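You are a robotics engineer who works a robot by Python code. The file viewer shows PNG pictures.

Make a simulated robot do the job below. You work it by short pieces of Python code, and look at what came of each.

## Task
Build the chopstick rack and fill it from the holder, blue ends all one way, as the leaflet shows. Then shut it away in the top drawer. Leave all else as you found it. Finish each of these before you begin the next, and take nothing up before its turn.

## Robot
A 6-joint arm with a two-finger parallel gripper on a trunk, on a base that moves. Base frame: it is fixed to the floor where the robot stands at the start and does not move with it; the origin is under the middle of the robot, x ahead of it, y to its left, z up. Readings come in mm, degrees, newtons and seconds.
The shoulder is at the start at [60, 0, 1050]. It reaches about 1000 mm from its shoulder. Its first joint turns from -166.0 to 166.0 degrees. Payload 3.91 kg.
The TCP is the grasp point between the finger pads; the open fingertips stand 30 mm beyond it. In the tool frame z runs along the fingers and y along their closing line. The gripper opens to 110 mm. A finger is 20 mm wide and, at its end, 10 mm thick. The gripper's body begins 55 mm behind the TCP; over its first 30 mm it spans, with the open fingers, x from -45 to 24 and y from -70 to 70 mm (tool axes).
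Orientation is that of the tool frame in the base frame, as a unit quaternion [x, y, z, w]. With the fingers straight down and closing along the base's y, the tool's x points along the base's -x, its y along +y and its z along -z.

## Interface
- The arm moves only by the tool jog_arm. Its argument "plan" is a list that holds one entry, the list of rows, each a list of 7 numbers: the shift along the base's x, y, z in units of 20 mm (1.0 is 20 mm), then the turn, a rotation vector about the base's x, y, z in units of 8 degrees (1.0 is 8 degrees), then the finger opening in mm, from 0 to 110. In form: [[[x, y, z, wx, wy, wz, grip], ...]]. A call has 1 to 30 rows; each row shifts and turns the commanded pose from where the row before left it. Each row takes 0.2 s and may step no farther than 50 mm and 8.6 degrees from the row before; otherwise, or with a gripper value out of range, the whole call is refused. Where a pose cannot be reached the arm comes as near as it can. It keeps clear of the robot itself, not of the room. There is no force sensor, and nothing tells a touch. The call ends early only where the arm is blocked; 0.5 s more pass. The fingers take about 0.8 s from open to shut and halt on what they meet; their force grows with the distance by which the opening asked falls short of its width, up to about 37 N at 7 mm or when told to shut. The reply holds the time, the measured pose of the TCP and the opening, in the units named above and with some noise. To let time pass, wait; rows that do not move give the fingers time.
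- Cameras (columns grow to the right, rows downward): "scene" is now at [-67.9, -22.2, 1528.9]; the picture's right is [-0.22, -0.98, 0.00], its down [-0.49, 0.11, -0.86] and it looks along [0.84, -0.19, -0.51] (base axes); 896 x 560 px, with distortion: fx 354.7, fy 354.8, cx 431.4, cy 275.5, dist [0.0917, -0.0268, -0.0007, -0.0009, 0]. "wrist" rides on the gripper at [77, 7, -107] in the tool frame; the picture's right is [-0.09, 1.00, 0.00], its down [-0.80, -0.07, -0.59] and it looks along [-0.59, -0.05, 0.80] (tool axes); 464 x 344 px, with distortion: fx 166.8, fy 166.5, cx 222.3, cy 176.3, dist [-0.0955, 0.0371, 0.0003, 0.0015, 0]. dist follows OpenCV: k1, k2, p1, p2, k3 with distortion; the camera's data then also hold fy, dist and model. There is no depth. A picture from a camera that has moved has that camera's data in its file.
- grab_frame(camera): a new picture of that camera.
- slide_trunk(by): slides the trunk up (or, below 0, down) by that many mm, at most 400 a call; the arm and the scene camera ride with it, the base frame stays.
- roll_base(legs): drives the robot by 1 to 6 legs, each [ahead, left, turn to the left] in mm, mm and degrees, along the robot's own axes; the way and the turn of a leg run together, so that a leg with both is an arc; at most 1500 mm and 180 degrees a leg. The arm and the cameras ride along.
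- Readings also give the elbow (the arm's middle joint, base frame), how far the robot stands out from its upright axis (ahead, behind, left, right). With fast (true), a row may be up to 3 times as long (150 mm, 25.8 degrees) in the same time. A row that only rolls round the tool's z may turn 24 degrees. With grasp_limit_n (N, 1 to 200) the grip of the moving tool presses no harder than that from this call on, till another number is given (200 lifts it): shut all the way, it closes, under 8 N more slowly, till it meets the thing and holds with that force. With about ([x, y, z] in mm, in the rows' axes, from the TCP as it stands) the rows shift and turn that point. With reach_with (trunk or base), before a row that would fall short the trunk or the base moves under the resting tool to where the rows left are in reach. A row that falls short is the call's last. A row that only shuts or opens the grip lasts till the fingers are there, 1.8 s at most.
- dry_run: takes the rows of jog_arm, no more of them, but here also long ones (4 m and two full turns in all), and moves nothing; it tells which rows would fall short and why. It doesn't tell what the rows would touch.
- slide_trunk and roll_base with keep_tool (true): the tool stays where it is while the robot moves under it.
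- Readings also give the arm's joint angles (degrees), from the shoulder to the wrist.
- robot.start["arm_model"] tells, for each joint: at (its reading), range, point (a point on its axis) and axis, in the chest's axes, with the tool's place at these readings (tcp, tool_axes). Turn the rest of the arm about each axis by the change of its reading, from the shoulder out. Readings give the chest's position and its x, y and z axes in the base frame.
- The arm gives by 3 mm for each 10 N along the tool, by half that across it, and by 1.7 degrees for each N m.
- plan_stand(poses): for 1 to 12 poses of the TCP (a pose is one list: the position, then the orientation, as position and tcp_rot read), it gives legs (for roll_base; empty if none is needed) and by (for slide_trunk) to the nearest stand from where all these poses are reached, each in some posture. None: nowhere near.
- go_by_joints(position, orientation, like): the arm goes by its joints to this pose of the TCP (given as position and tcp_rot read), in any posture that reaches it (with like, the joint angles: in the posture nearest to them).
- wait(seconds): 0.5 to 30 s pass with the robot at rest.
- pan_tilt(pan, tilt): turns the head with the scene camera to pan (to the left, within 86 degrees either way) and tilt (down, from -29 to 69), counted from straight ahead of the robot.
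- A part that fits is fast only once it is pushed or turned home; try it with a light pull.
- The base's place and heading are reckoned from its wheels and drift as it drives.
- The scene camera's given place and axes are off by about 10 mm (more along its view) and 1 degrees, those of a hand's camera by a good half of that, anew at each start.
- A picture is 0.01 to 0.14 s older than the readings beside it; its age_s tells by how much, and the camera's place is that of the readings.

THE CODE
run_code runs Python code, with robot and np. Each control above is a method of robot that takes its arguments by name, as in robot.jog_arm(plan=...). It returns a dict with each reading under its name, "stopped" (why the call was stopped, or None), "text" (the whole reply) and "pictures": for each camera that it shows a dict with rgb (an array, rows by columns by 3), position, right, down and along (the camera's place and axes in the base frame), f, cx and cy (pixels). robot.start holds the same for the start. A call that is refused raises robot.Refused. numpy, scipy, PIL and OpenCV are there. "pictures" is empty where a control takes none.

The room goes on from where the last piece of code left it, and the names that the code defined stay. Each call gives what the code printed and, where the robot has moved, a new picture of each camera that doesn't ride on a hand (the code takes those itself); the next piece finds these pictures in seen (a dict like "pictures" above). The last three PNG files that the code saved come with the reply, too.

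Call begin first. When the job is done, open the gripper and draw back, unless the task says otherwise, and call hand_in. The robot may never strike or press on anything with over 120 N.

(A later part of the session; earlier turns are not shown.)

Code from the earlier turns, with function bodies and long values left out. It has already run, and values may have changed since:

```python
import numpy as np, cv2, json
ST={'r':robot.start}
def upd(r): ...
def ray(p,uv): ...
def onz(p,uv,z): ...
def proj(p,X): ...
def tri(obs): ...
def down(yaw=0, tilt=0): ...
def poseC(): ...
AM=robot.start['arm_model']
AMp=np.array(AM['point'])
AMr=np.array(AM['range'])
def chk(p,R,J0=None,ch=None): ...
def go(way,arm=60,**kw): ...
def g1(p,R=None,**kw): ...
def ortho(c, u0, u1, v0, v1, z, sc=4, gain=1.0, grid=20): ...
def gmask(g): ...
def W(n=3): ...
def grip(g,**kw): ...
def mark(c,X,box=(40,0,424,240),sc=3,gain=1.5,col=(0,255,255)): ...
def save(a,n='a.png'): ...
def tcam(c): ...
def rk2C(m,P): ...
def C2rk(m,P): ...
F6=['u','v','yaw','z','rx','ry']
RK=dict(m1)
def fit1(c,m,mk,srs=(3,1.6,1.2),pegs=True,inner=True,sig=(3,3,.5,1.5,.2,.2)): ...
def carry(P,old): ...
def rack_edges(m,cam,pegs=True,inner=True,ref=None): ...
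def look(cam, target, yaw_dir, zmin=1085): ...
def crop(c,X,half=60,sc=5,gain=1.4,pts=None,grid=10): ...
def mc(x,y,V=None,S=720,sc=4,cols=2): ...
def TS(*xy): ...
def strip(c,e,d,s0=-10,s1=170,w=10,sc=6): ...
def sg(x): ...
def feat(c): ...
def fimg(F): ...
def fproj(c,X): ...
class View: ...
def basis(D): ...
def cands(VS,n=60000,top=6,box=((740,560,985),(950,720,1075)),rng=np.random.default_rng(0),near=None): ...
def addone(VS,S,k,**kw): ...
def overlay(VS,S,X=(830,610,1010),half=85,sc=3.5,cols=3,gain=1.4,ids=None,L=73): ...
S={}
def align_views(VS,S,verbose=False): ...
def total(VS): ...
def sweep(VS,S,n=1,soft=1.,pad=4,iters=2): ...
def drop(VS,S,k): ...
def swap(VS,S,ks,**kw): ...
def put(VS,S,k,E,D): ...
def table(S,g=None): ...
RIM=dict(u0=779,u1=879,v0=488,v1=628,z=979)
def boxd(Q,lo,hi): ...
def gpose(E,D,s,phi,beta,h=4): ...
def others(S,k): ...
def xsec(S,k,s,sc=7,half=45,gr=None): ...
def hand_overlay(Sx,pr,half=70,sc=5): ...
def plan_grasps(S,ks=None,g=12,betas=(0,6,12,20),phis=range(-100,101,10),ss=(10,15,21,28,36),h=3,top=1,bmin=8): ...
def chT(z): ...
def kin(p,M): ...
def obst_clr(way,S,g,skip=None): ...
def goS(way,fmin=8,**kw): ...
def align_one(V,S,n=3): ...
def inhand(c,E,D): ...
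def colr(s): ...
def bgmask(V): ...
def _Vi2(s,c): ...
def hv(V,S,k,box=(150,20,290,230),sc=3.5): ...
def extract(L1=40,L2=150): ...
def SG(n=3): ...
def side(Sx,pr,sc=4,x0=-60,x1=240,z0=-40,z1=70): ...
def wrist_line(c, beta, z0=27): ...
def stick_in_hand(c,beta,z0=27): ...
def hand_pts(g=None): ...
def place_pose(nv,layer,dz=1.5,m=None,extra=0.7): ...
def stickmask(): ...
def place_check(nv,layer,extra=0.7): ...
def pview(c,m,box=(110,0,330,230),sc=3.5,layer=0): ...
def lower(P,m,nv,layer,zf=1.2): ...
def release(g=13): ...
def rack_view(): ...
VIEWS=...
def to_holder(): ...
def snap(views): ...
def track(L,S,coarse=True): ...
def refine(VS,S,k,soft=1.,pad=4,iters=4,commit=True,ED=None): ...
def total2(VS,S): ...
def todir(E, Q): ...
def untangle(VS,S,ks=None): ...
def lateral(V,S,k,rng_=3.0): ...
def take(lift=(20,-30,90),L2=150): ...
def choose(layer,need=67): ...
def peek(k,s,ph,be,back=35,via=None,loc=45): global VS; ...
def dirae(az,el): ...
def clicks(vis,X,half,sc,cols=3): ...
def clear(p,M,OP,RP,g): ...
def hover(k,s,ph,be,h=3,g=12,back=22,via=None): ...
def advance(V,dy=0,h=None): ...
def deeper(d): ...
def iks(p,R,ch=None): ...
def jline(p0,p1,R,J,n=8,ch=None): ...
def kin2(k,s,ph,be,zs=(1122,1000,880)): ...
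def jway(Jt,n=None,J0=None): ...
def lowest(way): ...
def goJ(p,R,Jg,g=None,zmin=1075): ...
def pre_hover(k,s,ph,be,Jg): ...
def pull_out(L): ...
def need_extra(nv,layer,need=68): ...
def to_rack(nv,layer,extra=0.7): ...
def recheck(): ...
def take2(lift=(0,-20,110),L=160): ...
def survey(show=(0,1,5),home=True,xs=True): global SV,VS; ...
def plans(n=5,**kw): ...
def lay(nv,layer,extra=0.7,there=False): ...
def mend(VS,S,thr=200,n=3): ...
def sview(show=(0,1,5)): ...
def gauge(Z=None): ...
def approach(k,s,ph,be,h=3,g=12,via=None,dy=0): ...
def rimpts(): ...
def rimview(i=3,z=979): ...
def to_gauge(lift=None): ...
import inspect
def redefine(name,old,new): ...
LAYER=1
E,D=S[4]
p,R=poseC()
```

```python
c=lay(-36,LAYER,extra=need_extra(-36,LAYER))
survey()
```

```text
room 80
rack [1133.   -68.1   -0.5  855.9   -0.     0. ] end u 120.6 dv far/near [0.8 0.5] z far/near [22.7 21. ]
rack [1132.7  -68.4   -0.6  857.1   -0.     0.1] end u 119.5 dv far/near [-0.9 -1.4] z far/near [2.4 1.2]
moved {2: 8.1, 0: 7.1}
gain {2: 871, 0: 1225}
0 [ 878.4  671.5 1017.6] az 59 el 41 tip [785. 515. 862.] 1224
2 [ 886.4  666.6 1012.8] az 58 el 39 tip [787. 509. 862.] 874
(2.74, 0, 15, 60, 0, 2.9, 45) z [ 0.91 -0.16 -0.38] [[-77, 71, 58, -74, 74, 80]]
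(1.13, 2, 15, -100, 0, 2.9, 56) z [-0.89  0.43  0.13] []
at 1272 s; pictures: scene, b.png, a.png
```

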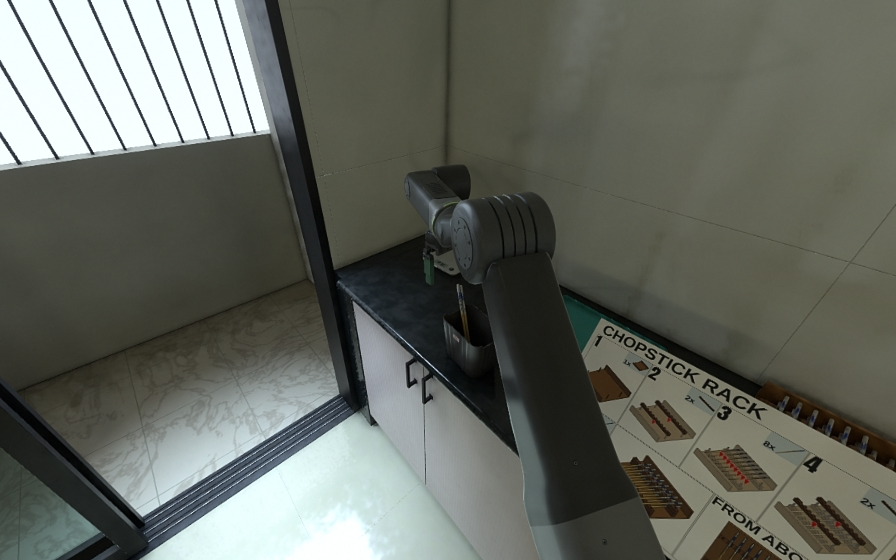

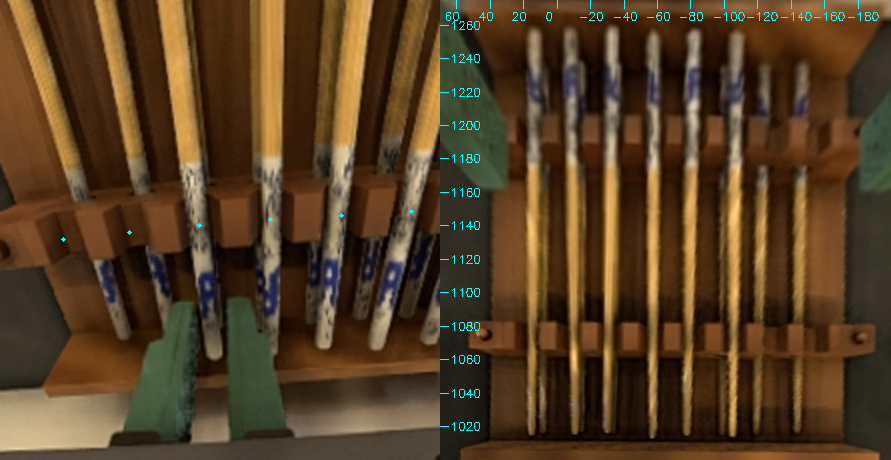

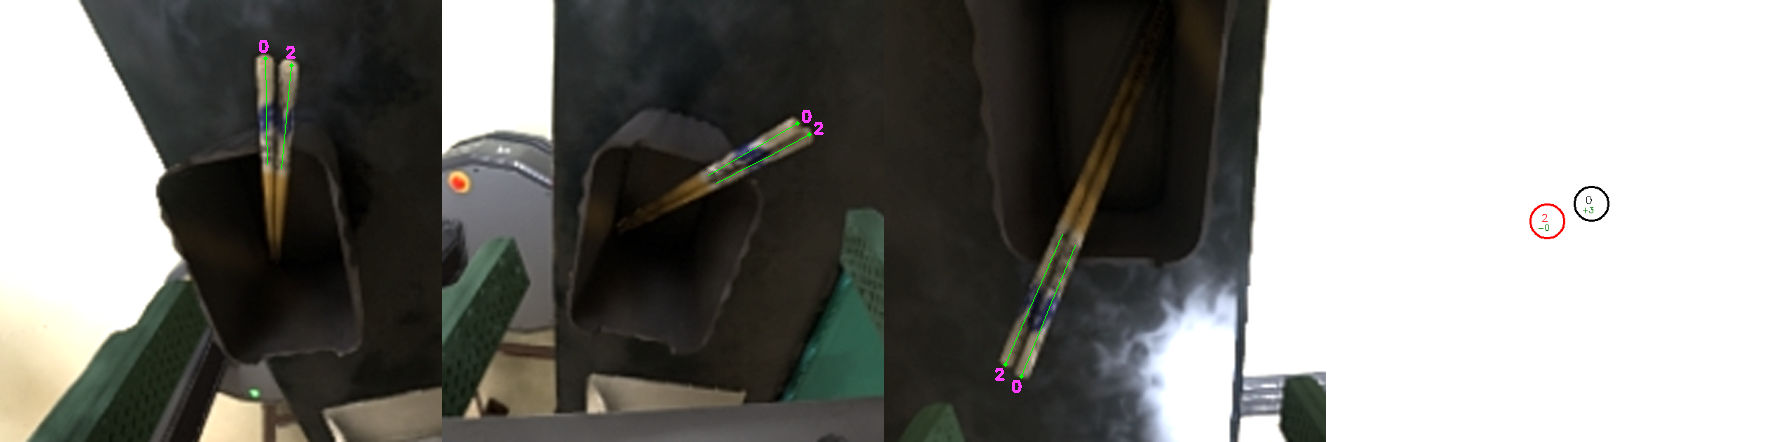

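```python
RIM['off']=[-1.5,7.5,0]
kin2(0,18,48,6,zs=(1122,))
g1((760,560,1220),down(20),g=12); pre_hover(0,18,48,6,[-70,50,0,90,-110,55,100])
V2=approach(0,18,48,6,h=4,g=12)
```

```text
(0, 18, 48, 6) clear [ 1.1 27.2 35.3]
  trunk 1122 [-75.  64.  71. -84.  58.  90.] J4 -84.0 -65.0 minJ5 58.0 J6 48.0 90.0 err 0.0
goJ [-81.  49.  70. -72.  66.  73.] lowest 1139 clr [99. 99. 99.]
clear [ 0.1 27.  35. ]
lat -0.67 {'s': 18.1, 'y': -0.4, 'z': 41.9, 'yaw': 0.4, 'beta': -5.9} J [-76.4, 63.0, 0.0, 72.5, -83.0, 59.0, 90.1]
lat -0.72 {'s': 17.3, 'y': -0.84, 'z': 26.4, 'yaw': 0.4, 'beta': -5.9} J [-75.1, 64.1, 0.0, 71.2, -83.8, 58.2, 89.8]
at 1284 s; pictures: scene, b.png
```

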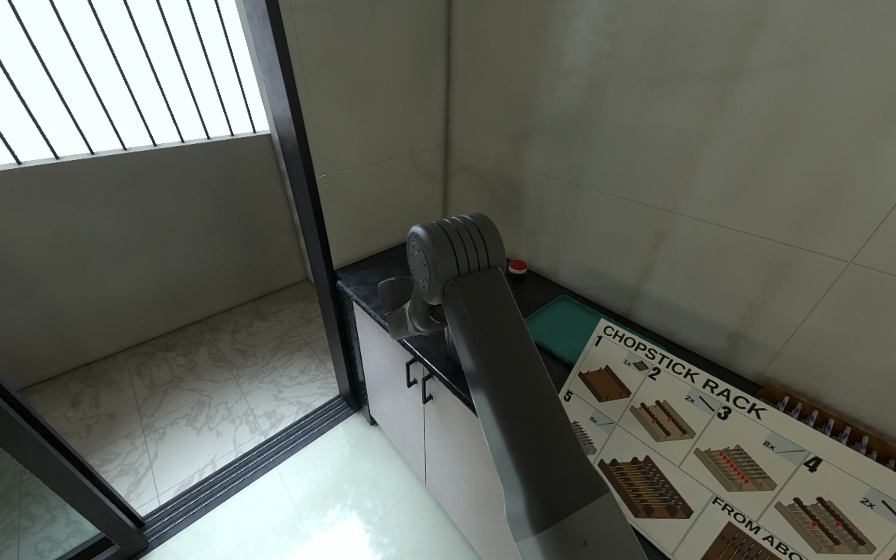

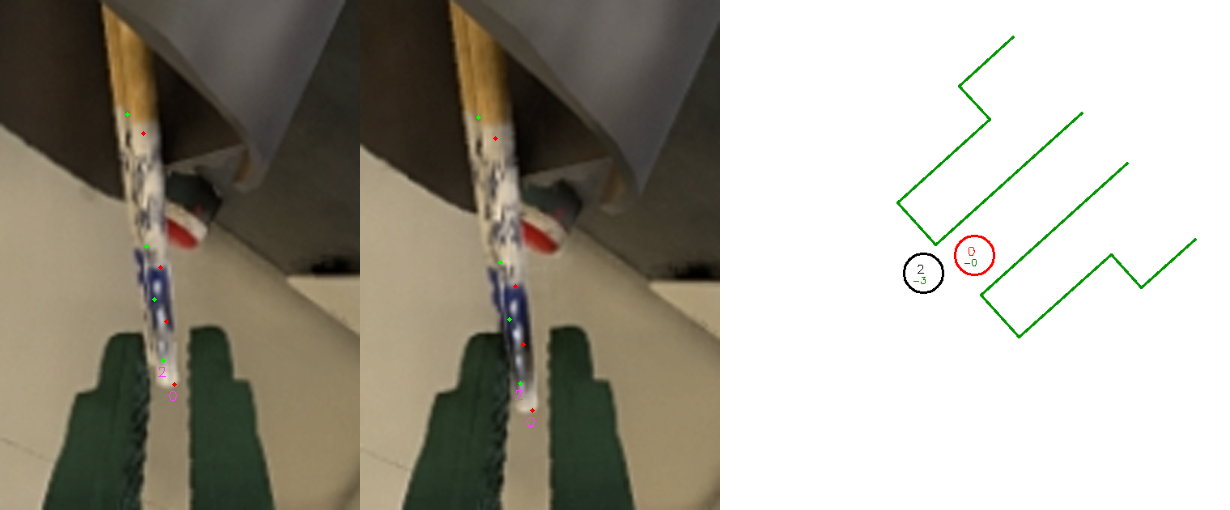

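```python
take2(L=150)
```

```text
grip 6.0
(array([346., 305., 352., 156.]), np.float64(0.0))
grip 6.0
goJ [-70.  40.  47.   0.  93. 114.] lowest 1095 clr [99. 99. 99.]
side fit (score,z,beta) [12.4 28.5 -4. ] planned -6
{'s': 14.5, 'psi': 0.12, 'beta': -4.5, 'z': 25.8, 'warm': 0.2, 'bg': 0.02, 'held': 1.0} grip 6.0
{-60: 0.7, -84: 0.7}
at 1298 s; pictures: scene, a.png
```

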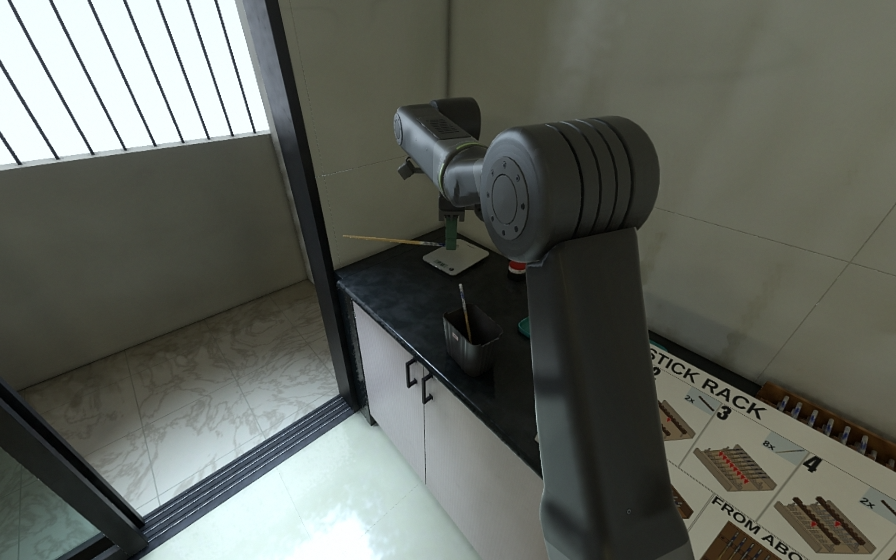

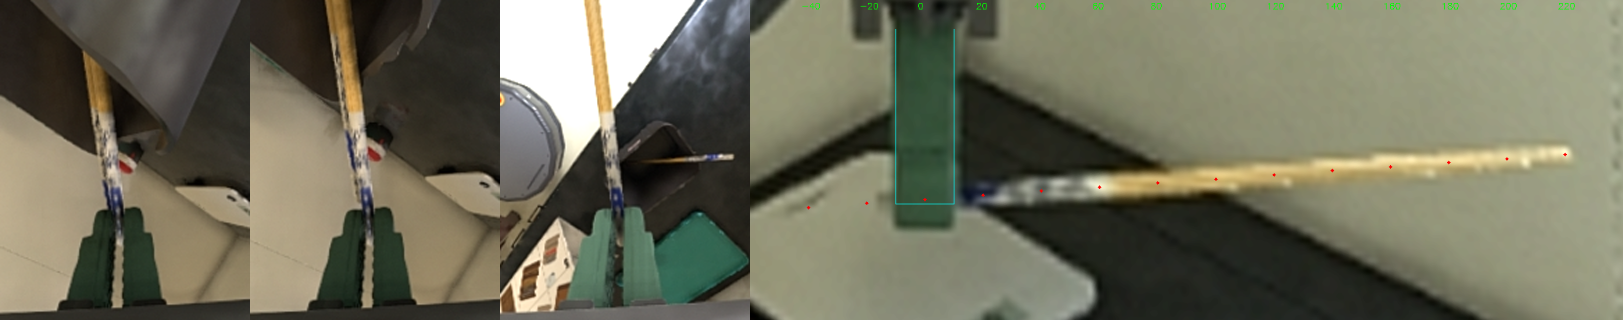

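```python
c=lay(-60,LAYER,extra=need_extra(-60,LAYER))
to_holder(); SV=snap(VIEWS); VS,g=track(SV,S); table(S,g); save(overlay([VS[i] for i in (0,1,5)],S,sc=2.6))
for ph in (-35,-25,25,35): kin2(2,18,ph,6,zs=(1122,))
```

```text
room 89
rack [1133.   -67.6   -0.5  856.5   -0.     0. ] end u 120.1 dv far/near [-1.8 -0.9] z far/near [23.8 22.8]
rack [1132.4  -69.    -0.5  857.3   -0.    -0. ] end u 119.0 dv far/near [1.4 1.1] z far/near [3.1 2.2]
moved {2: 6.1}
gain {2: 1140}
2 [ 889.8  671.7 1013.4] az 60 el 39 tip [797. 510. 862.] 1140
(2, 18, -35, 6) clear [99.  23.8 22.7]
  trunk 1122 [-48.  58.  57.  66.  50. -64.] J4 47.0 66.0 minJ5 50.0 J6 -64.0 -29.0 err 0.0
(2, 18, -25, 6) clear [99.  24.1 31.1]
  trunk 1122 [-51.  55.  62.  60.  37. -59.] J4 36.0 60.0 minJ5 37.0 J6 -59.0 -25.0 err 0.0
(2, 18, 25, 6) clear [99.  25.1 30.9]
  trunk 1122 [-67.  56.  81. -91.  29.  94.] J4 -91.0 -44.0 minJ5 29.0 J6 38.0 94.0 err 0.0
(2, 18, 35, 6) clear [99.  25.2 30.2]
  trunk 1122 [-70.  59.  78. -87.  41.  91.] J4 -87.0 -54.0 minJ5 41.0 J6 44.0 91.0 err 0.0
at 1329 s; pictures: scene, b.png, a.png
```

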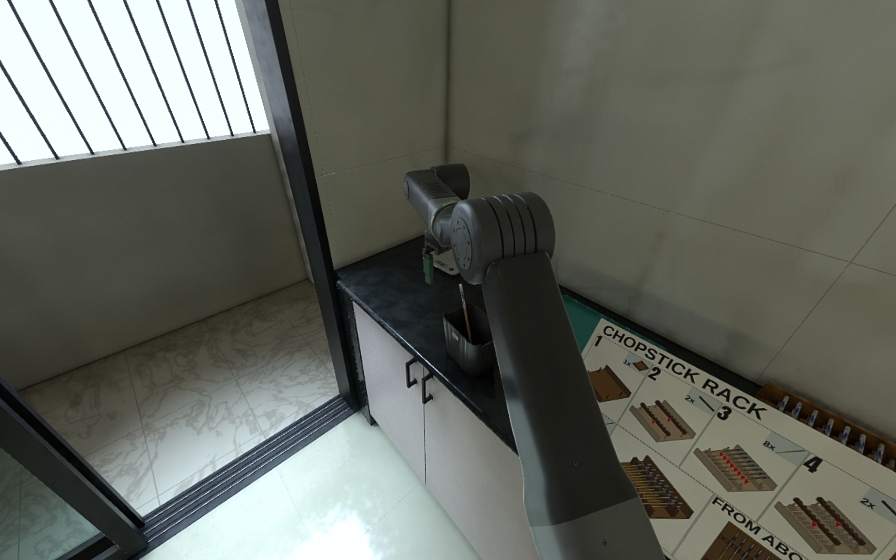

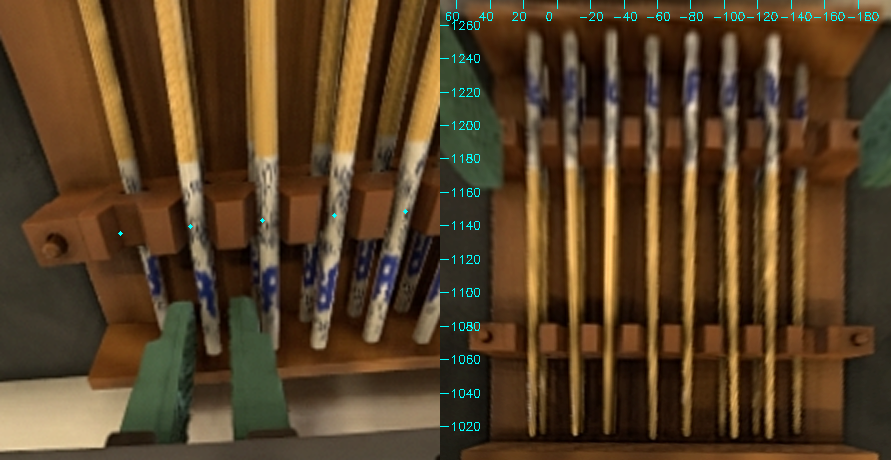

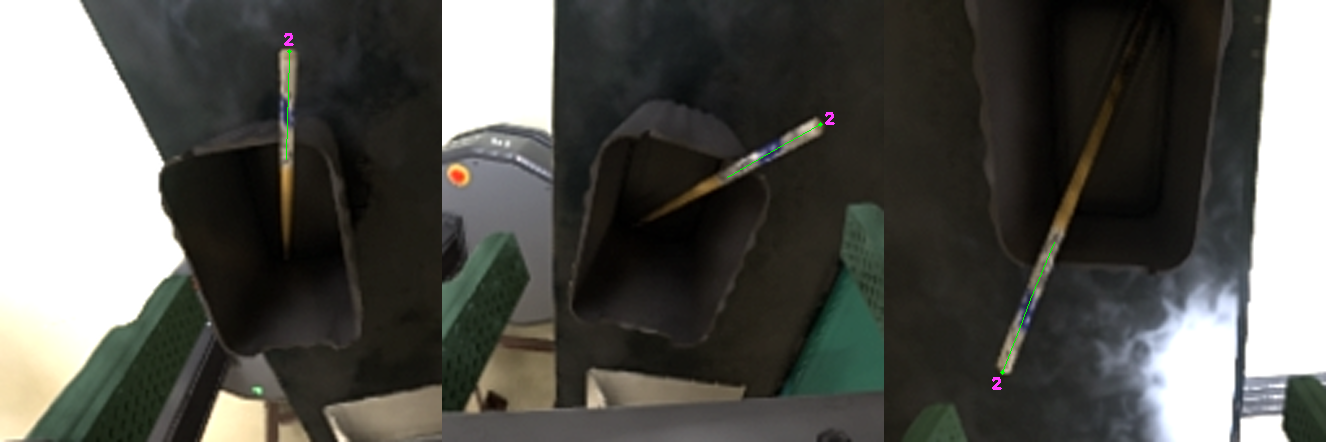

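```python
RIM['off']=[0,12,0]; grip(12)
V2=approach(2,18,-22,6,h=5.5,g=12)
```

```text
clear [99.  20.9 31.2]
lat 1.17 {'s': 16.7, 'y': -0.47, 'z': 41.0, 'yaw': 0.0, 'beta': -6.1} J [-51.8, 52.6, 0.0, 64.8, 57.6, 34.1, -57.4]
lat 1.29 {'s': 16.6, 'y': 0.89, 'z': 24.0, 'yaw': 0.0, 'beta': -6.1} J [-52.4, 54.6, 0.0, 62.9, 57.5, 33.6, -56.8]
at 1340 s; pictures: scene, b.png
```

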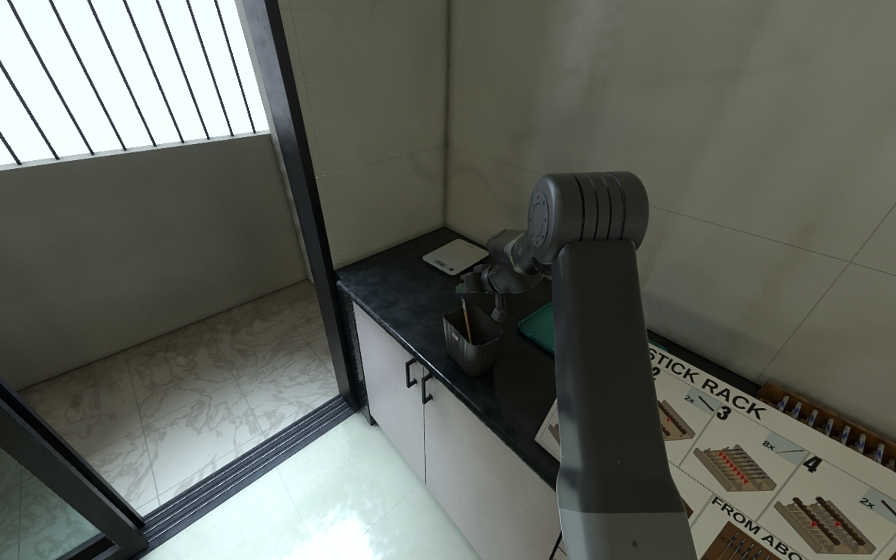

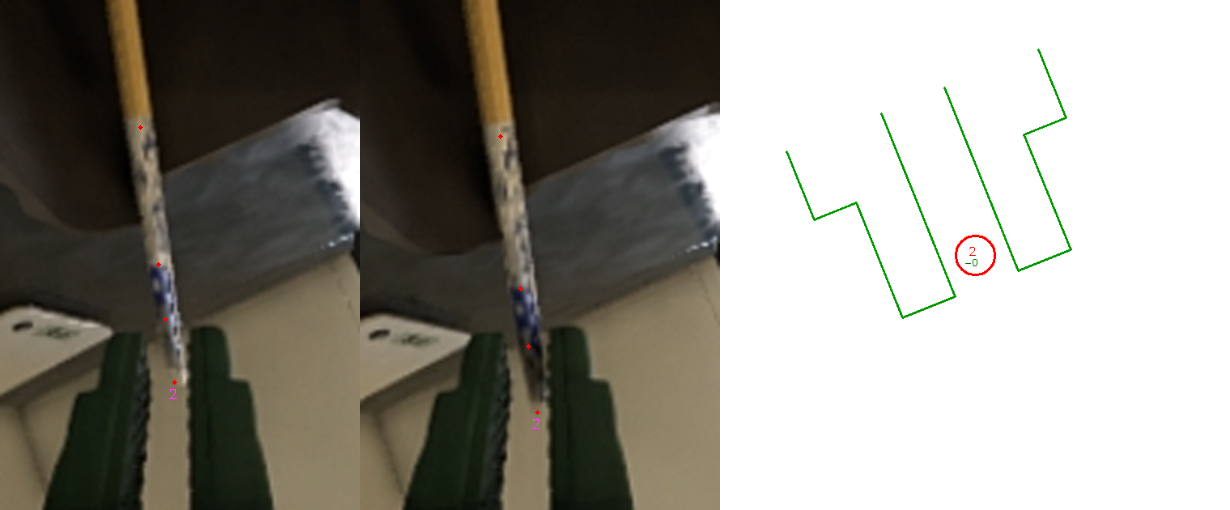

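```python
take2(L=150)
```

```text
grip 5.4
(array([235., 154., 265., 178.]), np.float64(0.0))
grip 5.4
goJ [-70.  40.  47.   0.  93. 114.] lowest 1118 clr [99. 99. 99.]
side fit (score,z,beta) [11.7 24.  -3. ] planned -6
{'s': 14.5, 'psi': -0.03, 'beta': -3.5, 'z': 23.0, 'warm': 0.21, 'bg': 0.02, 'held': 1.0} grip 5.4
{-84: 0.7}
at 1353 s; pictures: scene, a.png
```

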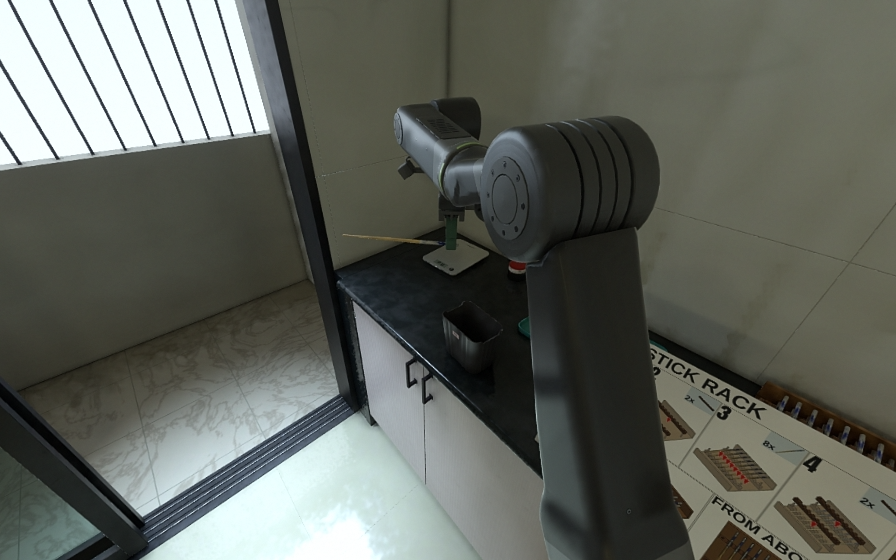

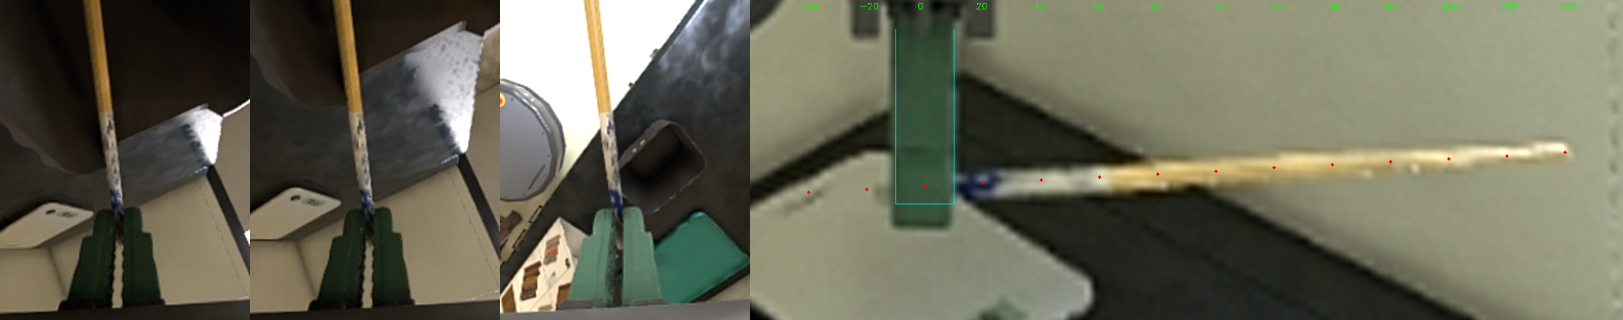

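```python
cH=W(3); a=ortho(cH,740,920,440,700,979,2.5,2.5)
for q in [(779,488),(779,628),(879,488),(879,628)]: cv2.circle(a,(int((700-q[1])*2.5),int((920-q[0])*2.5)),3,(0,255,0),-1)
save(a,'c.png')
c=lay(-84,LAYER,extra=need_extra(-84,LAYER))
g1((1150,-66,1000),down(0)); upd(robot.wait(seconds=0.5)); c2=W(4)
save(np.hstack([mark(c,[],box=(80,0,380,220),sc=3,gain=1.7),mark(c2,[],box=(80,0,380,220),sc=3,gain=1.7)]))
```

```text
room 75
rack [1131.9  -68.4   -0.6  855.7   -0.1   -0. ] end u 120.4 dv far/near [2.5 2.7] z far/near [20.9 19.8]
rack [1132.8  -68.9   -0.6  857.    -0.    -0. ] end u 119.6 dv far/near [-1.2 -1. ] z far/near [17.4 16.4]
rack [1132.8  -68.8   -0.5  856.    -0.1   -0. ] end u 119.5 dv far/near [-0.8 -0.6] z far/near [1.1 0.5]
ERR [ 3.8  2.5 -0.8] 0.3
at 1371 s; pictures: scene, c.png, b.png, a.png
```

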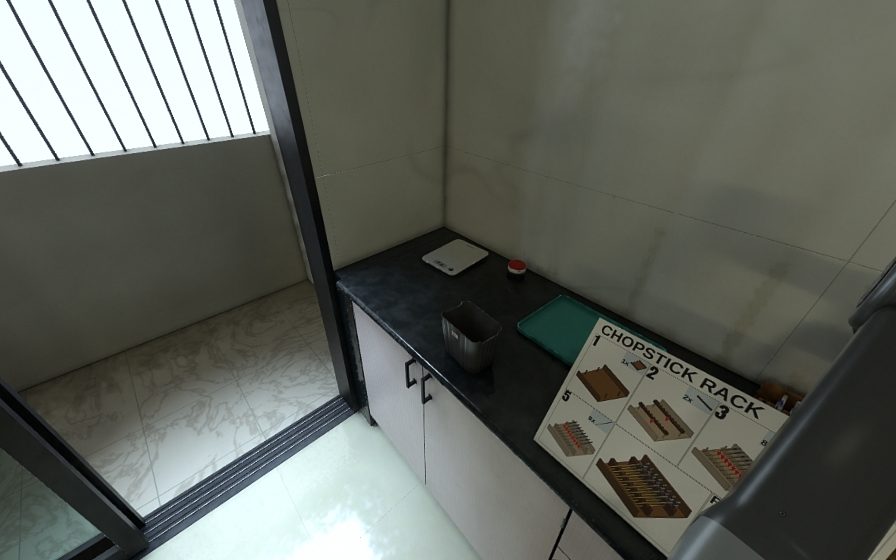

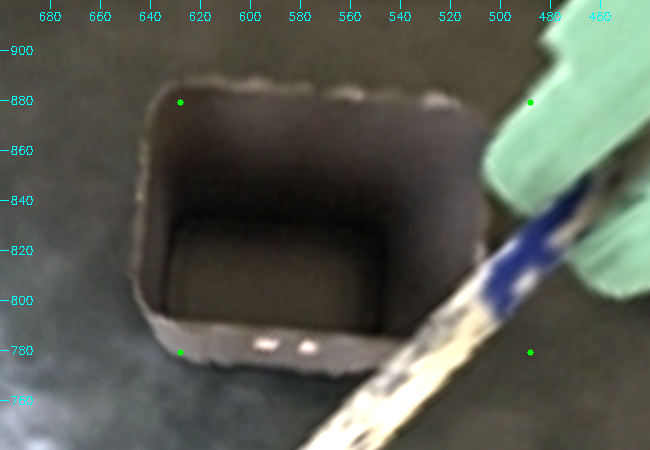

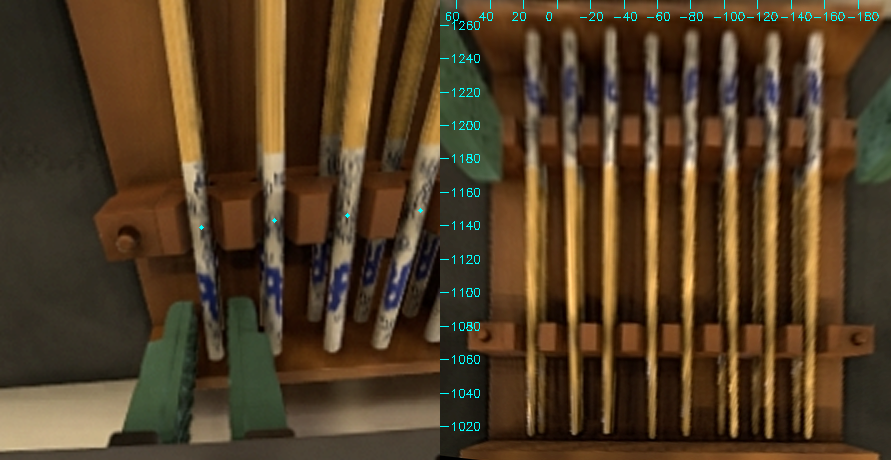

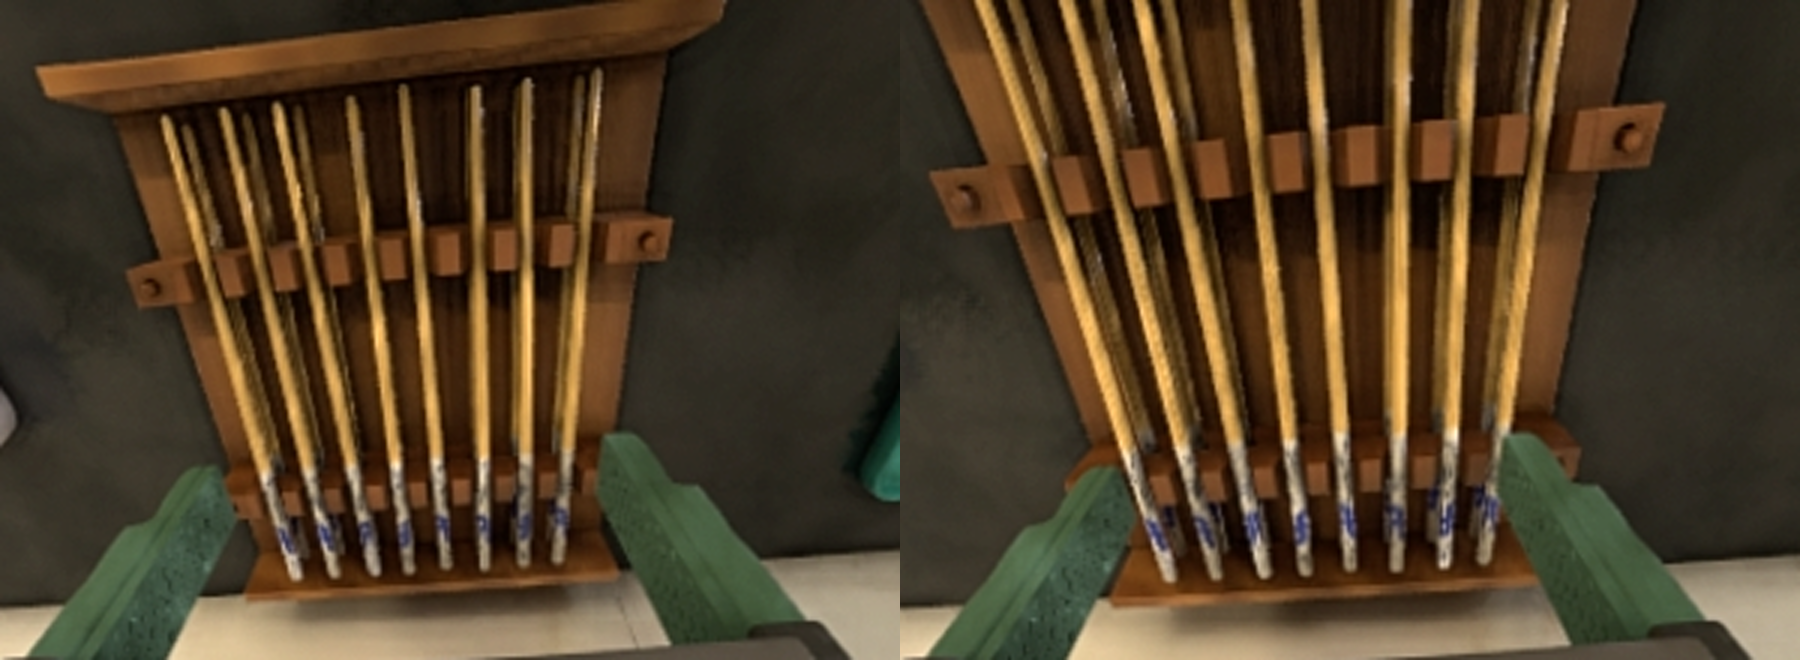

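```python
print(ST['r']['text'][:1500])
g1((1085,-68,985),down(0),g=110); upd(robot.wait(seconds=0.5)); cA=W(4); mA=fit1(cA,RK,gmask(110),sig=(3,3,.5,1.5,.1,.1)); print(np.round([mA[k] for k in F6],2))
save(ortho(cA,960,1090,-200,60,893.5,6,1.7),'a.png')
go([((1085,-68,1030),down(0)),((1080,-110,1030),down(-90))]); upd(robot.wait(seconds=0.5)); cB=W(4)
g1((1060,-160,1060),down(-90)); upd(robot.wait(seconds=0.5)); cC=W(4)
save(np.hstack([mark(cB,[],box=(0,0,464,260),sc=2),mark(cC,[],box=(0,0,464,260),sc=2)]),'b.png')
```

```text
time: 1371.2
position: [1115.0, -292.1, 997.5]
tcp_rot: [0.095, 0.995, 0.001, 0.002]
grip_width: 109.9
joint angles: [2.9, 60.2, 0.0, 50.4, 0.2, 69.1, -4.2]
elbow: [820.4, -144.6, 1378.5]
trunk travel left (down, up): [-537.0, 3.0]
robot x, y, heading: [424.6, -39.8, -12.5]
stands out: [772.0, 280.0, 280.0, 280.0]
chest position: [428.3, -42.3, 1122.5]
chest axes: [[0.9774, -0.2113, -0.002], [0.2113, 0.9774, 0.0002], [0.0019, -0.0006, 1.0]]
head pan, tilt: [50.0, 35.0]
[1132.77  -68.34   -0.57  856.06    0.01   -0.12]
at 1378 s; pictures: scene, a.png, b.png
```

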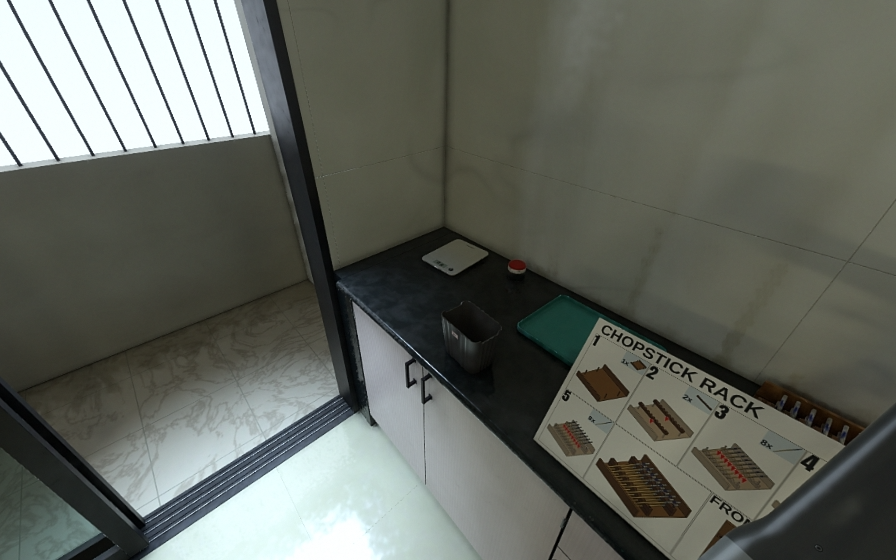

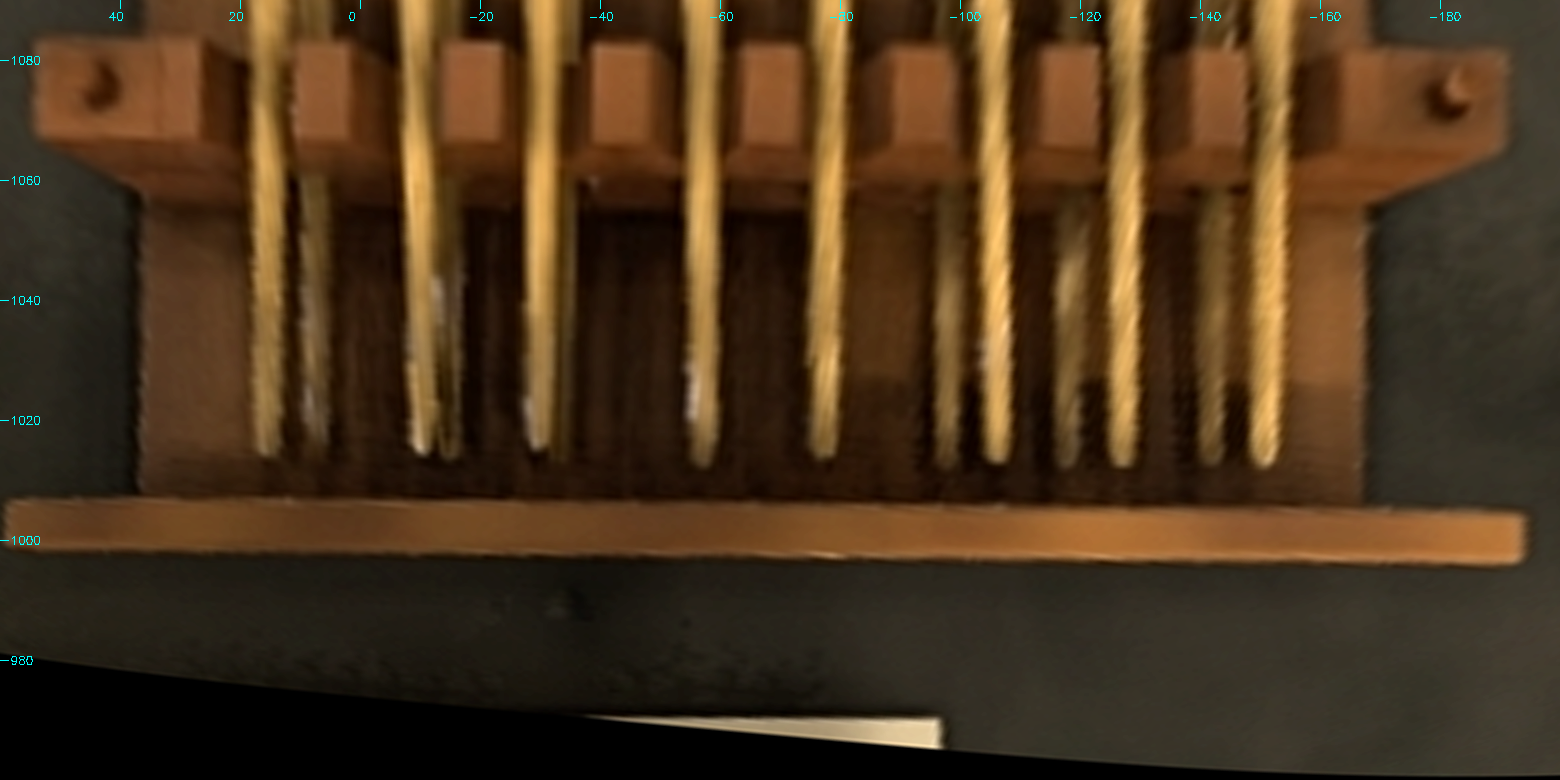

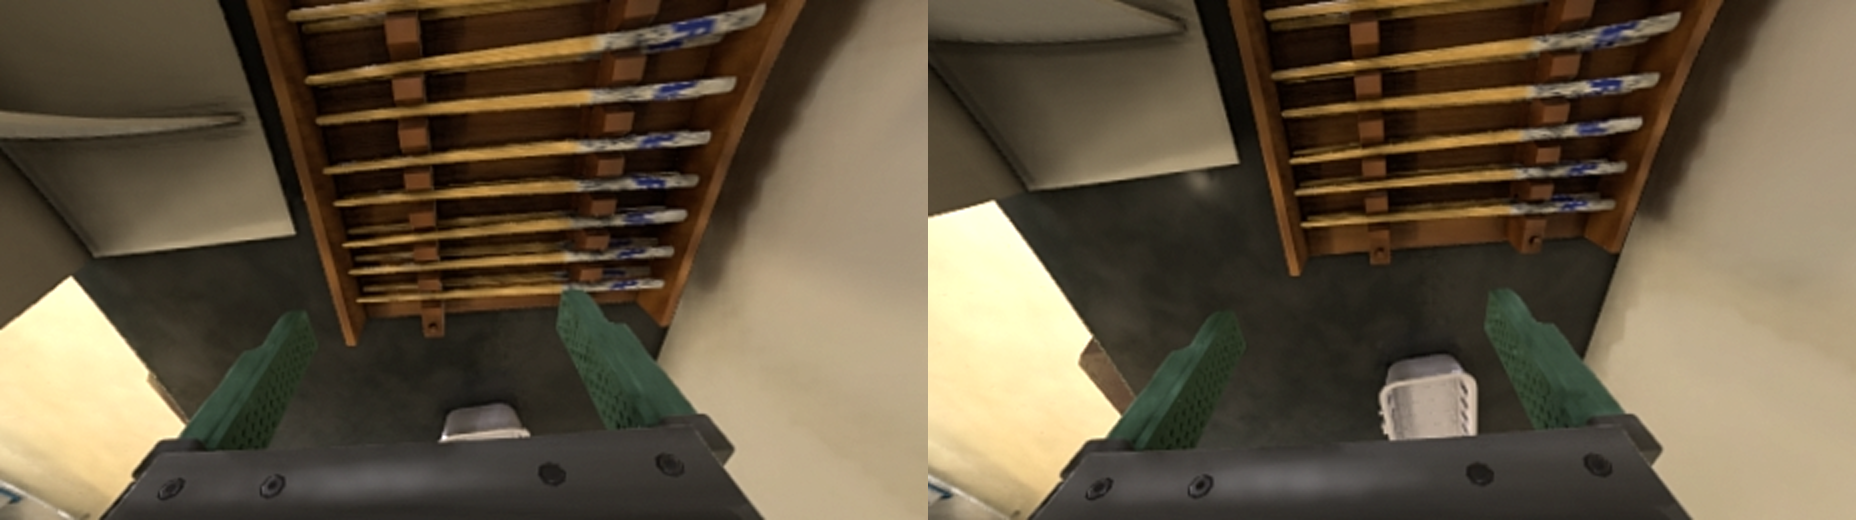

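```python
q=tcam(cC); sc=10
Y,Zz=np.meshgrid(np.arange(-85,85,1/sc),np.arange(35,-45,-1/sc)); X=np.stack([np.full_like(Y,10),Y,Zz],-1).reshape(-1,3)
uv=proj(q,X).reshape(*Y.shape,2).astype(np.float32); im=cv2.remap(cC['rgb'],uv[...,0],uv[...,1],cv2.INTER_CUBIC); im=np.clip(im*1.8,0,255).astype(np.uint8)
for z_ in range(-40,35,10): cv2.line(im,(0,int((35-z_)*sc)),(1700,int((35-z_)*sc)),(0,255,255),1); cv2.putText(im,str(z_),(800,int((35-z_)*sc)-3),0,0.6,(0,255,255),1)
for y_ in (-75,-70,-65,-55,55,65,70,75): cv2.line(im,(int((y_+85)*sc),0),(int((y_+85)*sc),800),(255,0,255),1)
save(im)
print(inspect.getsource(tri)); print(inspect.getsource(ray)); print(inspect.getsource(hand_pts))
def rayd(c,px):
    P=onz(c,px,0.) ; return P
P0=tri([cB,cC],[(243/2,118/2),((1187-928)/2,25/2)]) if True else None
print(P0)
```

```text
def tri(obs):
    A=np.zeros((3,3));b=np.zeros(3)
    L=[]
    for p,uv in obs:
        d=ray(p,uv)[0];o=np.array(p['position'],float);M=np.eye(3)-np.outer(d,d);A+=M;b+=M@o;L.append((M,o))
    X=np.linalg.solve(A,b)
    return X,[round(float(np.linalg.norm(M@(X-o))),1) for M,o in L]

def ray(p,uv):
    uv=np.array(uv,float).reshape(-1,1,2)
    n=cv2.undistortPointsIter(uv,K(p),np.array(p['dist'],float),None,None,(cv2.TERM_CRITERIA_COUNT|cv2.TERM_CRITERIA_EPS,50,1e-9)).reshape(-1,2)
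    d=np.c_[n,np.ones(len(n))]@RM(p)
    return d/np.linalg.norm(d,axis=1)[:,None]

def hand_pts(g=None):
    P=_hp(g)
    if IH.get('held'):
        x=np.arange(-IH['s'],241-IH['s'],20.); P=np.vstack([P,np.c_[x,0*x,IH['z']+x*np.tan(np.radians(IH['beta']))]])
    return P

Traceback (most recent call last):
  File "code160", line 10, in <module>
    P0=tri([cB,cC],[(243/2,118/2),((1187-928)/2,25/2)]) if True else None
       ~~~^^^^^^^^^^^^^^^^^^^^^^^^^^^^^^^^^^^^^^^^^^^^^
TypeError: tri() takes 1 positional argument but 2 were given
at 1378 s; pictures: a.png
```

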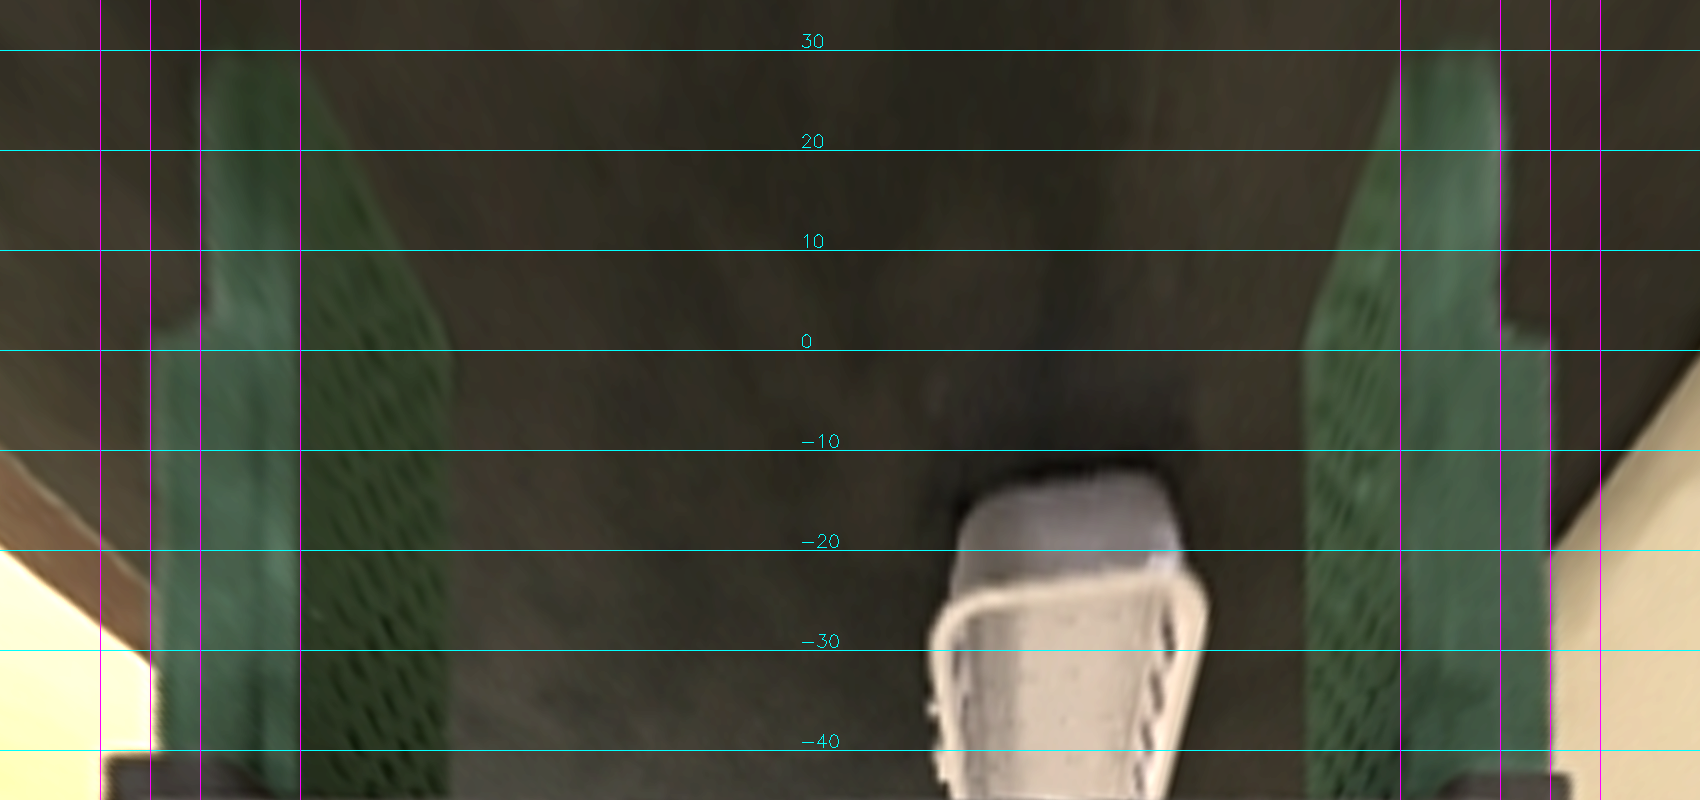

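```python
print('foot',tri([(cB,(243/2,119/2)),(cC,((1187-928)/2,26/2))]))
print('plate corner',tri([(cB,(294/2,234/2)),(cC,((1238-928)/2,163/2))]))
F,_=tri([(cB,(243/2,119/2)),(cC,((1187-928)/2,26/2))])
for cc,pp in ((cB,[(0,113),(0,137),(100,115),(100,133),(180,115)]),(cC,[(100,0),(180,8)])):
    for px in pp:
        d=ray(cc,np.array(px)/2)[0]; o=cc['position']; t=(F[1]-o[1])/d[1]; print(px,(o+t*d).round(0),o.round(0))
g1((1060,-160,1110),down(-90)); g1((1070,-170,1130),down(-120)); upd(robot.wait(seconds=0.5)); cD=W(4)
save(mark(cD,[F],box=(0,0,464,260),sc=3))
```

```text
foot (array([956.40127606, -24.55025588, 861.65879168]), [0.1, 0.1])
plate corner (array([ 961.9178036 , -106.90973133,  853.81194845]), [0.0, 0.0])
(0, 113) [948. -25. 996.] [1092.  -35. 1129.]
(0, 137) [767. -25. 842.] [1092.  -35. 1129.]
(100, 115) [971. -25. 988.] [1092.  -35. 1129.]
(100, 133) [864. -25. 873.] [1092.  -35. 1129.]
(180, 115) [981. -25. 961.] [1092.  -35. 1129.]
(100, 0) [903. -25. 916.] [1072.  -86. 1157.]
(180, 8) [934. -25. 904.] [1072.  -86. 1157.]
at 1380 s; pictures: scene, a.png
```

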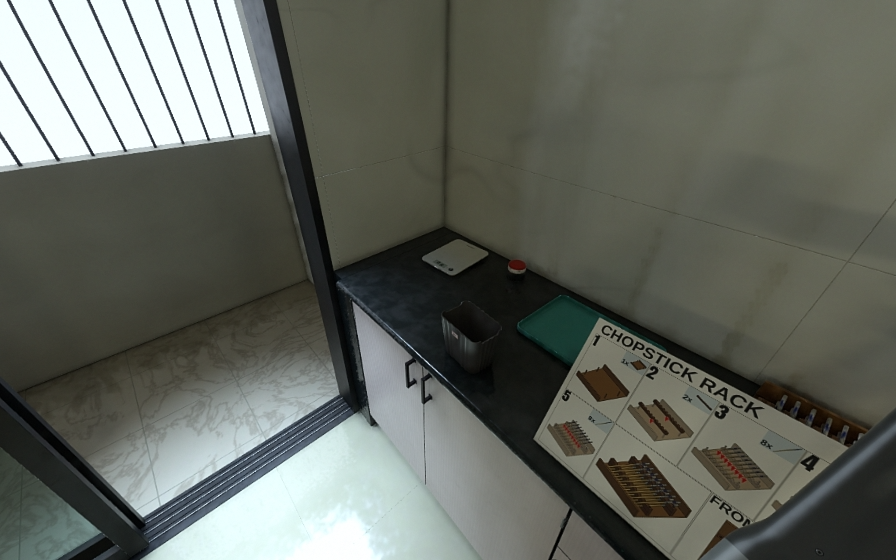

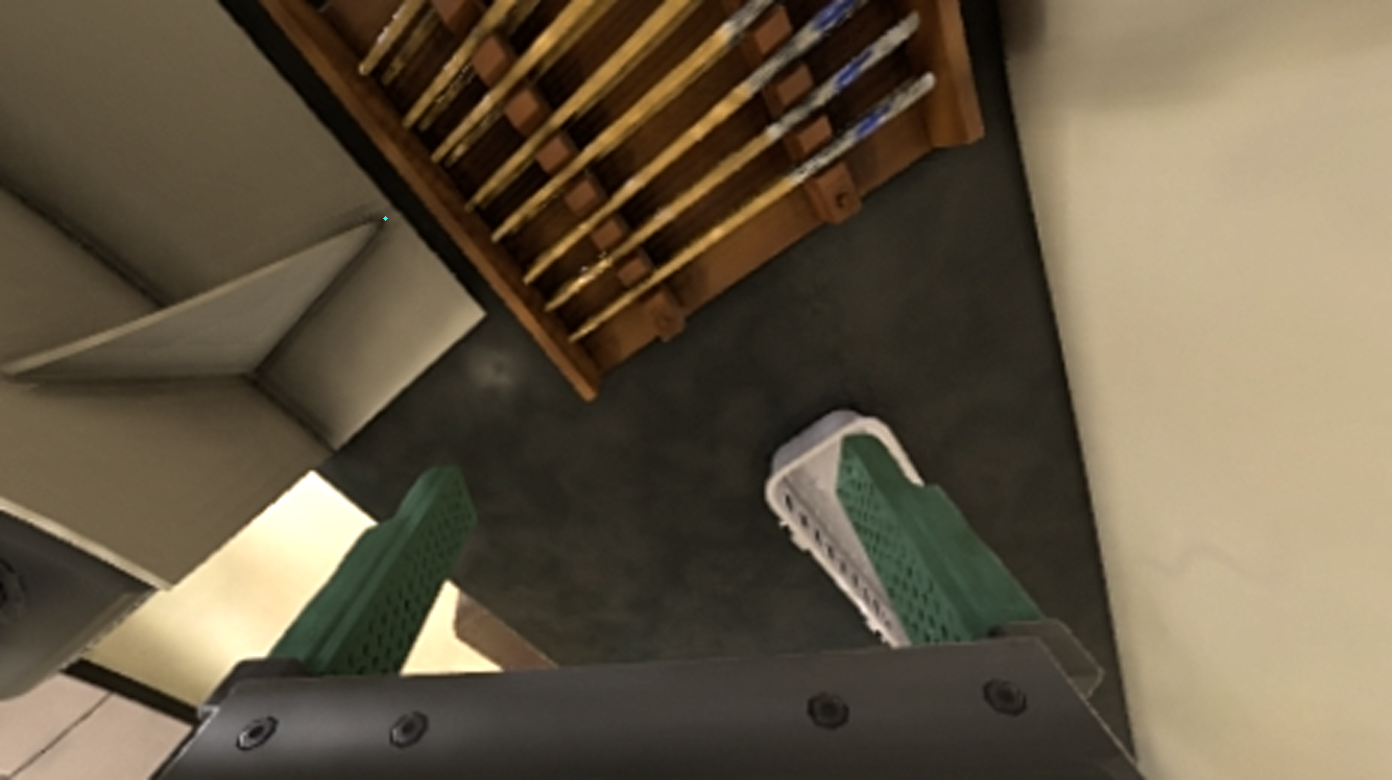

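```python
for px in [(8,370),(100,330),(200,295),(300,250),(378,222),(250,374)]:
    d=ray(cD,np.array(px)/3)[0]; o=cD['position']; t=(-24.5-o[1])/d[1]; print(px,(o+t*d).round(0))
for px in [(168,590),(312,470),(335,450)]:
    d=ray(cD,np.array(px)/3)[0]; o=cD['position']; t=(-110-o[1])/d[1]; print(px,(o+t*d).round(0), onz(cD,np.array(px)/3,1113).round(0))
print(AMr, AMp, AM['tcp'])
```

```text
(8, 370) [ 896.  -24. 1058.]
(100, 330) [ 911.  -24. 1034.]
(200, 295) [920. -24. 992.]
(300, 250) [939. -24. 935.]
(378, 222) [952. -24. 864.]
(250, 374) [773. -24. 851.]
(168, 590) [1061. -110. 1194.] [[ 918. -106. 1113.]]
(312, 470) [1027. -110. 1137.] [[1002. -110. 1113.]]
(335, 450) [1020. -110. 1121.] [[1013. -110. 1113.]]
[[-164.  164.]
 [ -84.  118.]
 [   0.    0.]
 [   2.  152.]
 [-164.  164.]
 [-115.  115.]
 [-172.  172.]] [[  59.3   -0.1 -179.8]
 [  59.2   -0.1    0.2]
 [ 100.5    7.4  122.1]
 [ 150.5   16.4  423. ]
 [ 256.2   35.6  358. ]
 [ 506.5   14.8  325.2]
 [ 506.6   14.8  255.2]] [506.7, 14.8, 120.2]
at 1380 s; pictures: none, as the robot has not moved
```

```python
def colpose(sv,z,m=None,off=1.6):
    m=m or RK; p=rk2C(m,(-34,sv*(12+off),0)); p[2]=z
    return p,down(m['yaw']-sv*0.9)
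def colcheck(sv,off=1.6):
    c=W(3); m=fit1(c,RK,gmask(11),sig=(1.5,1.5,.3,1.,.1,.1)); p,R=c['tcp']; t=C2rk(m,p+R.apply([0,0.25,30]))
    print('tips in rack',t.round(2),'yaw',round(np.degrees((R*down(0).inv()).as_rotvec()[2])-m['yaw'],2),np.round([m[k] for k in F6],1)); return c,m,t
g1((1100,-68,1060),down(0),g=11)
p,R=colpose(1,945); g1(p+[0,0,30],R); g1(p,R,step=10); upd(robot.wait(seconds=0.5))
c,m,t=colcheck(1)
X=[rk2C(m,(t[0]+x,t[1]+y,37)) for x in(-10,10) for y in(-15.5,-5.5,5.5,15.5)]
save(mark(c,X,box=(110,0,330,230),sc=4,gain=1.6))
```

```text
tips in rack [-32.68  15.78  60.31] yaw -1.06 [1132.9  -68.8   -0.5  856.7    0.     0. ]
at 1387 s; pictures: scene, a.png
```

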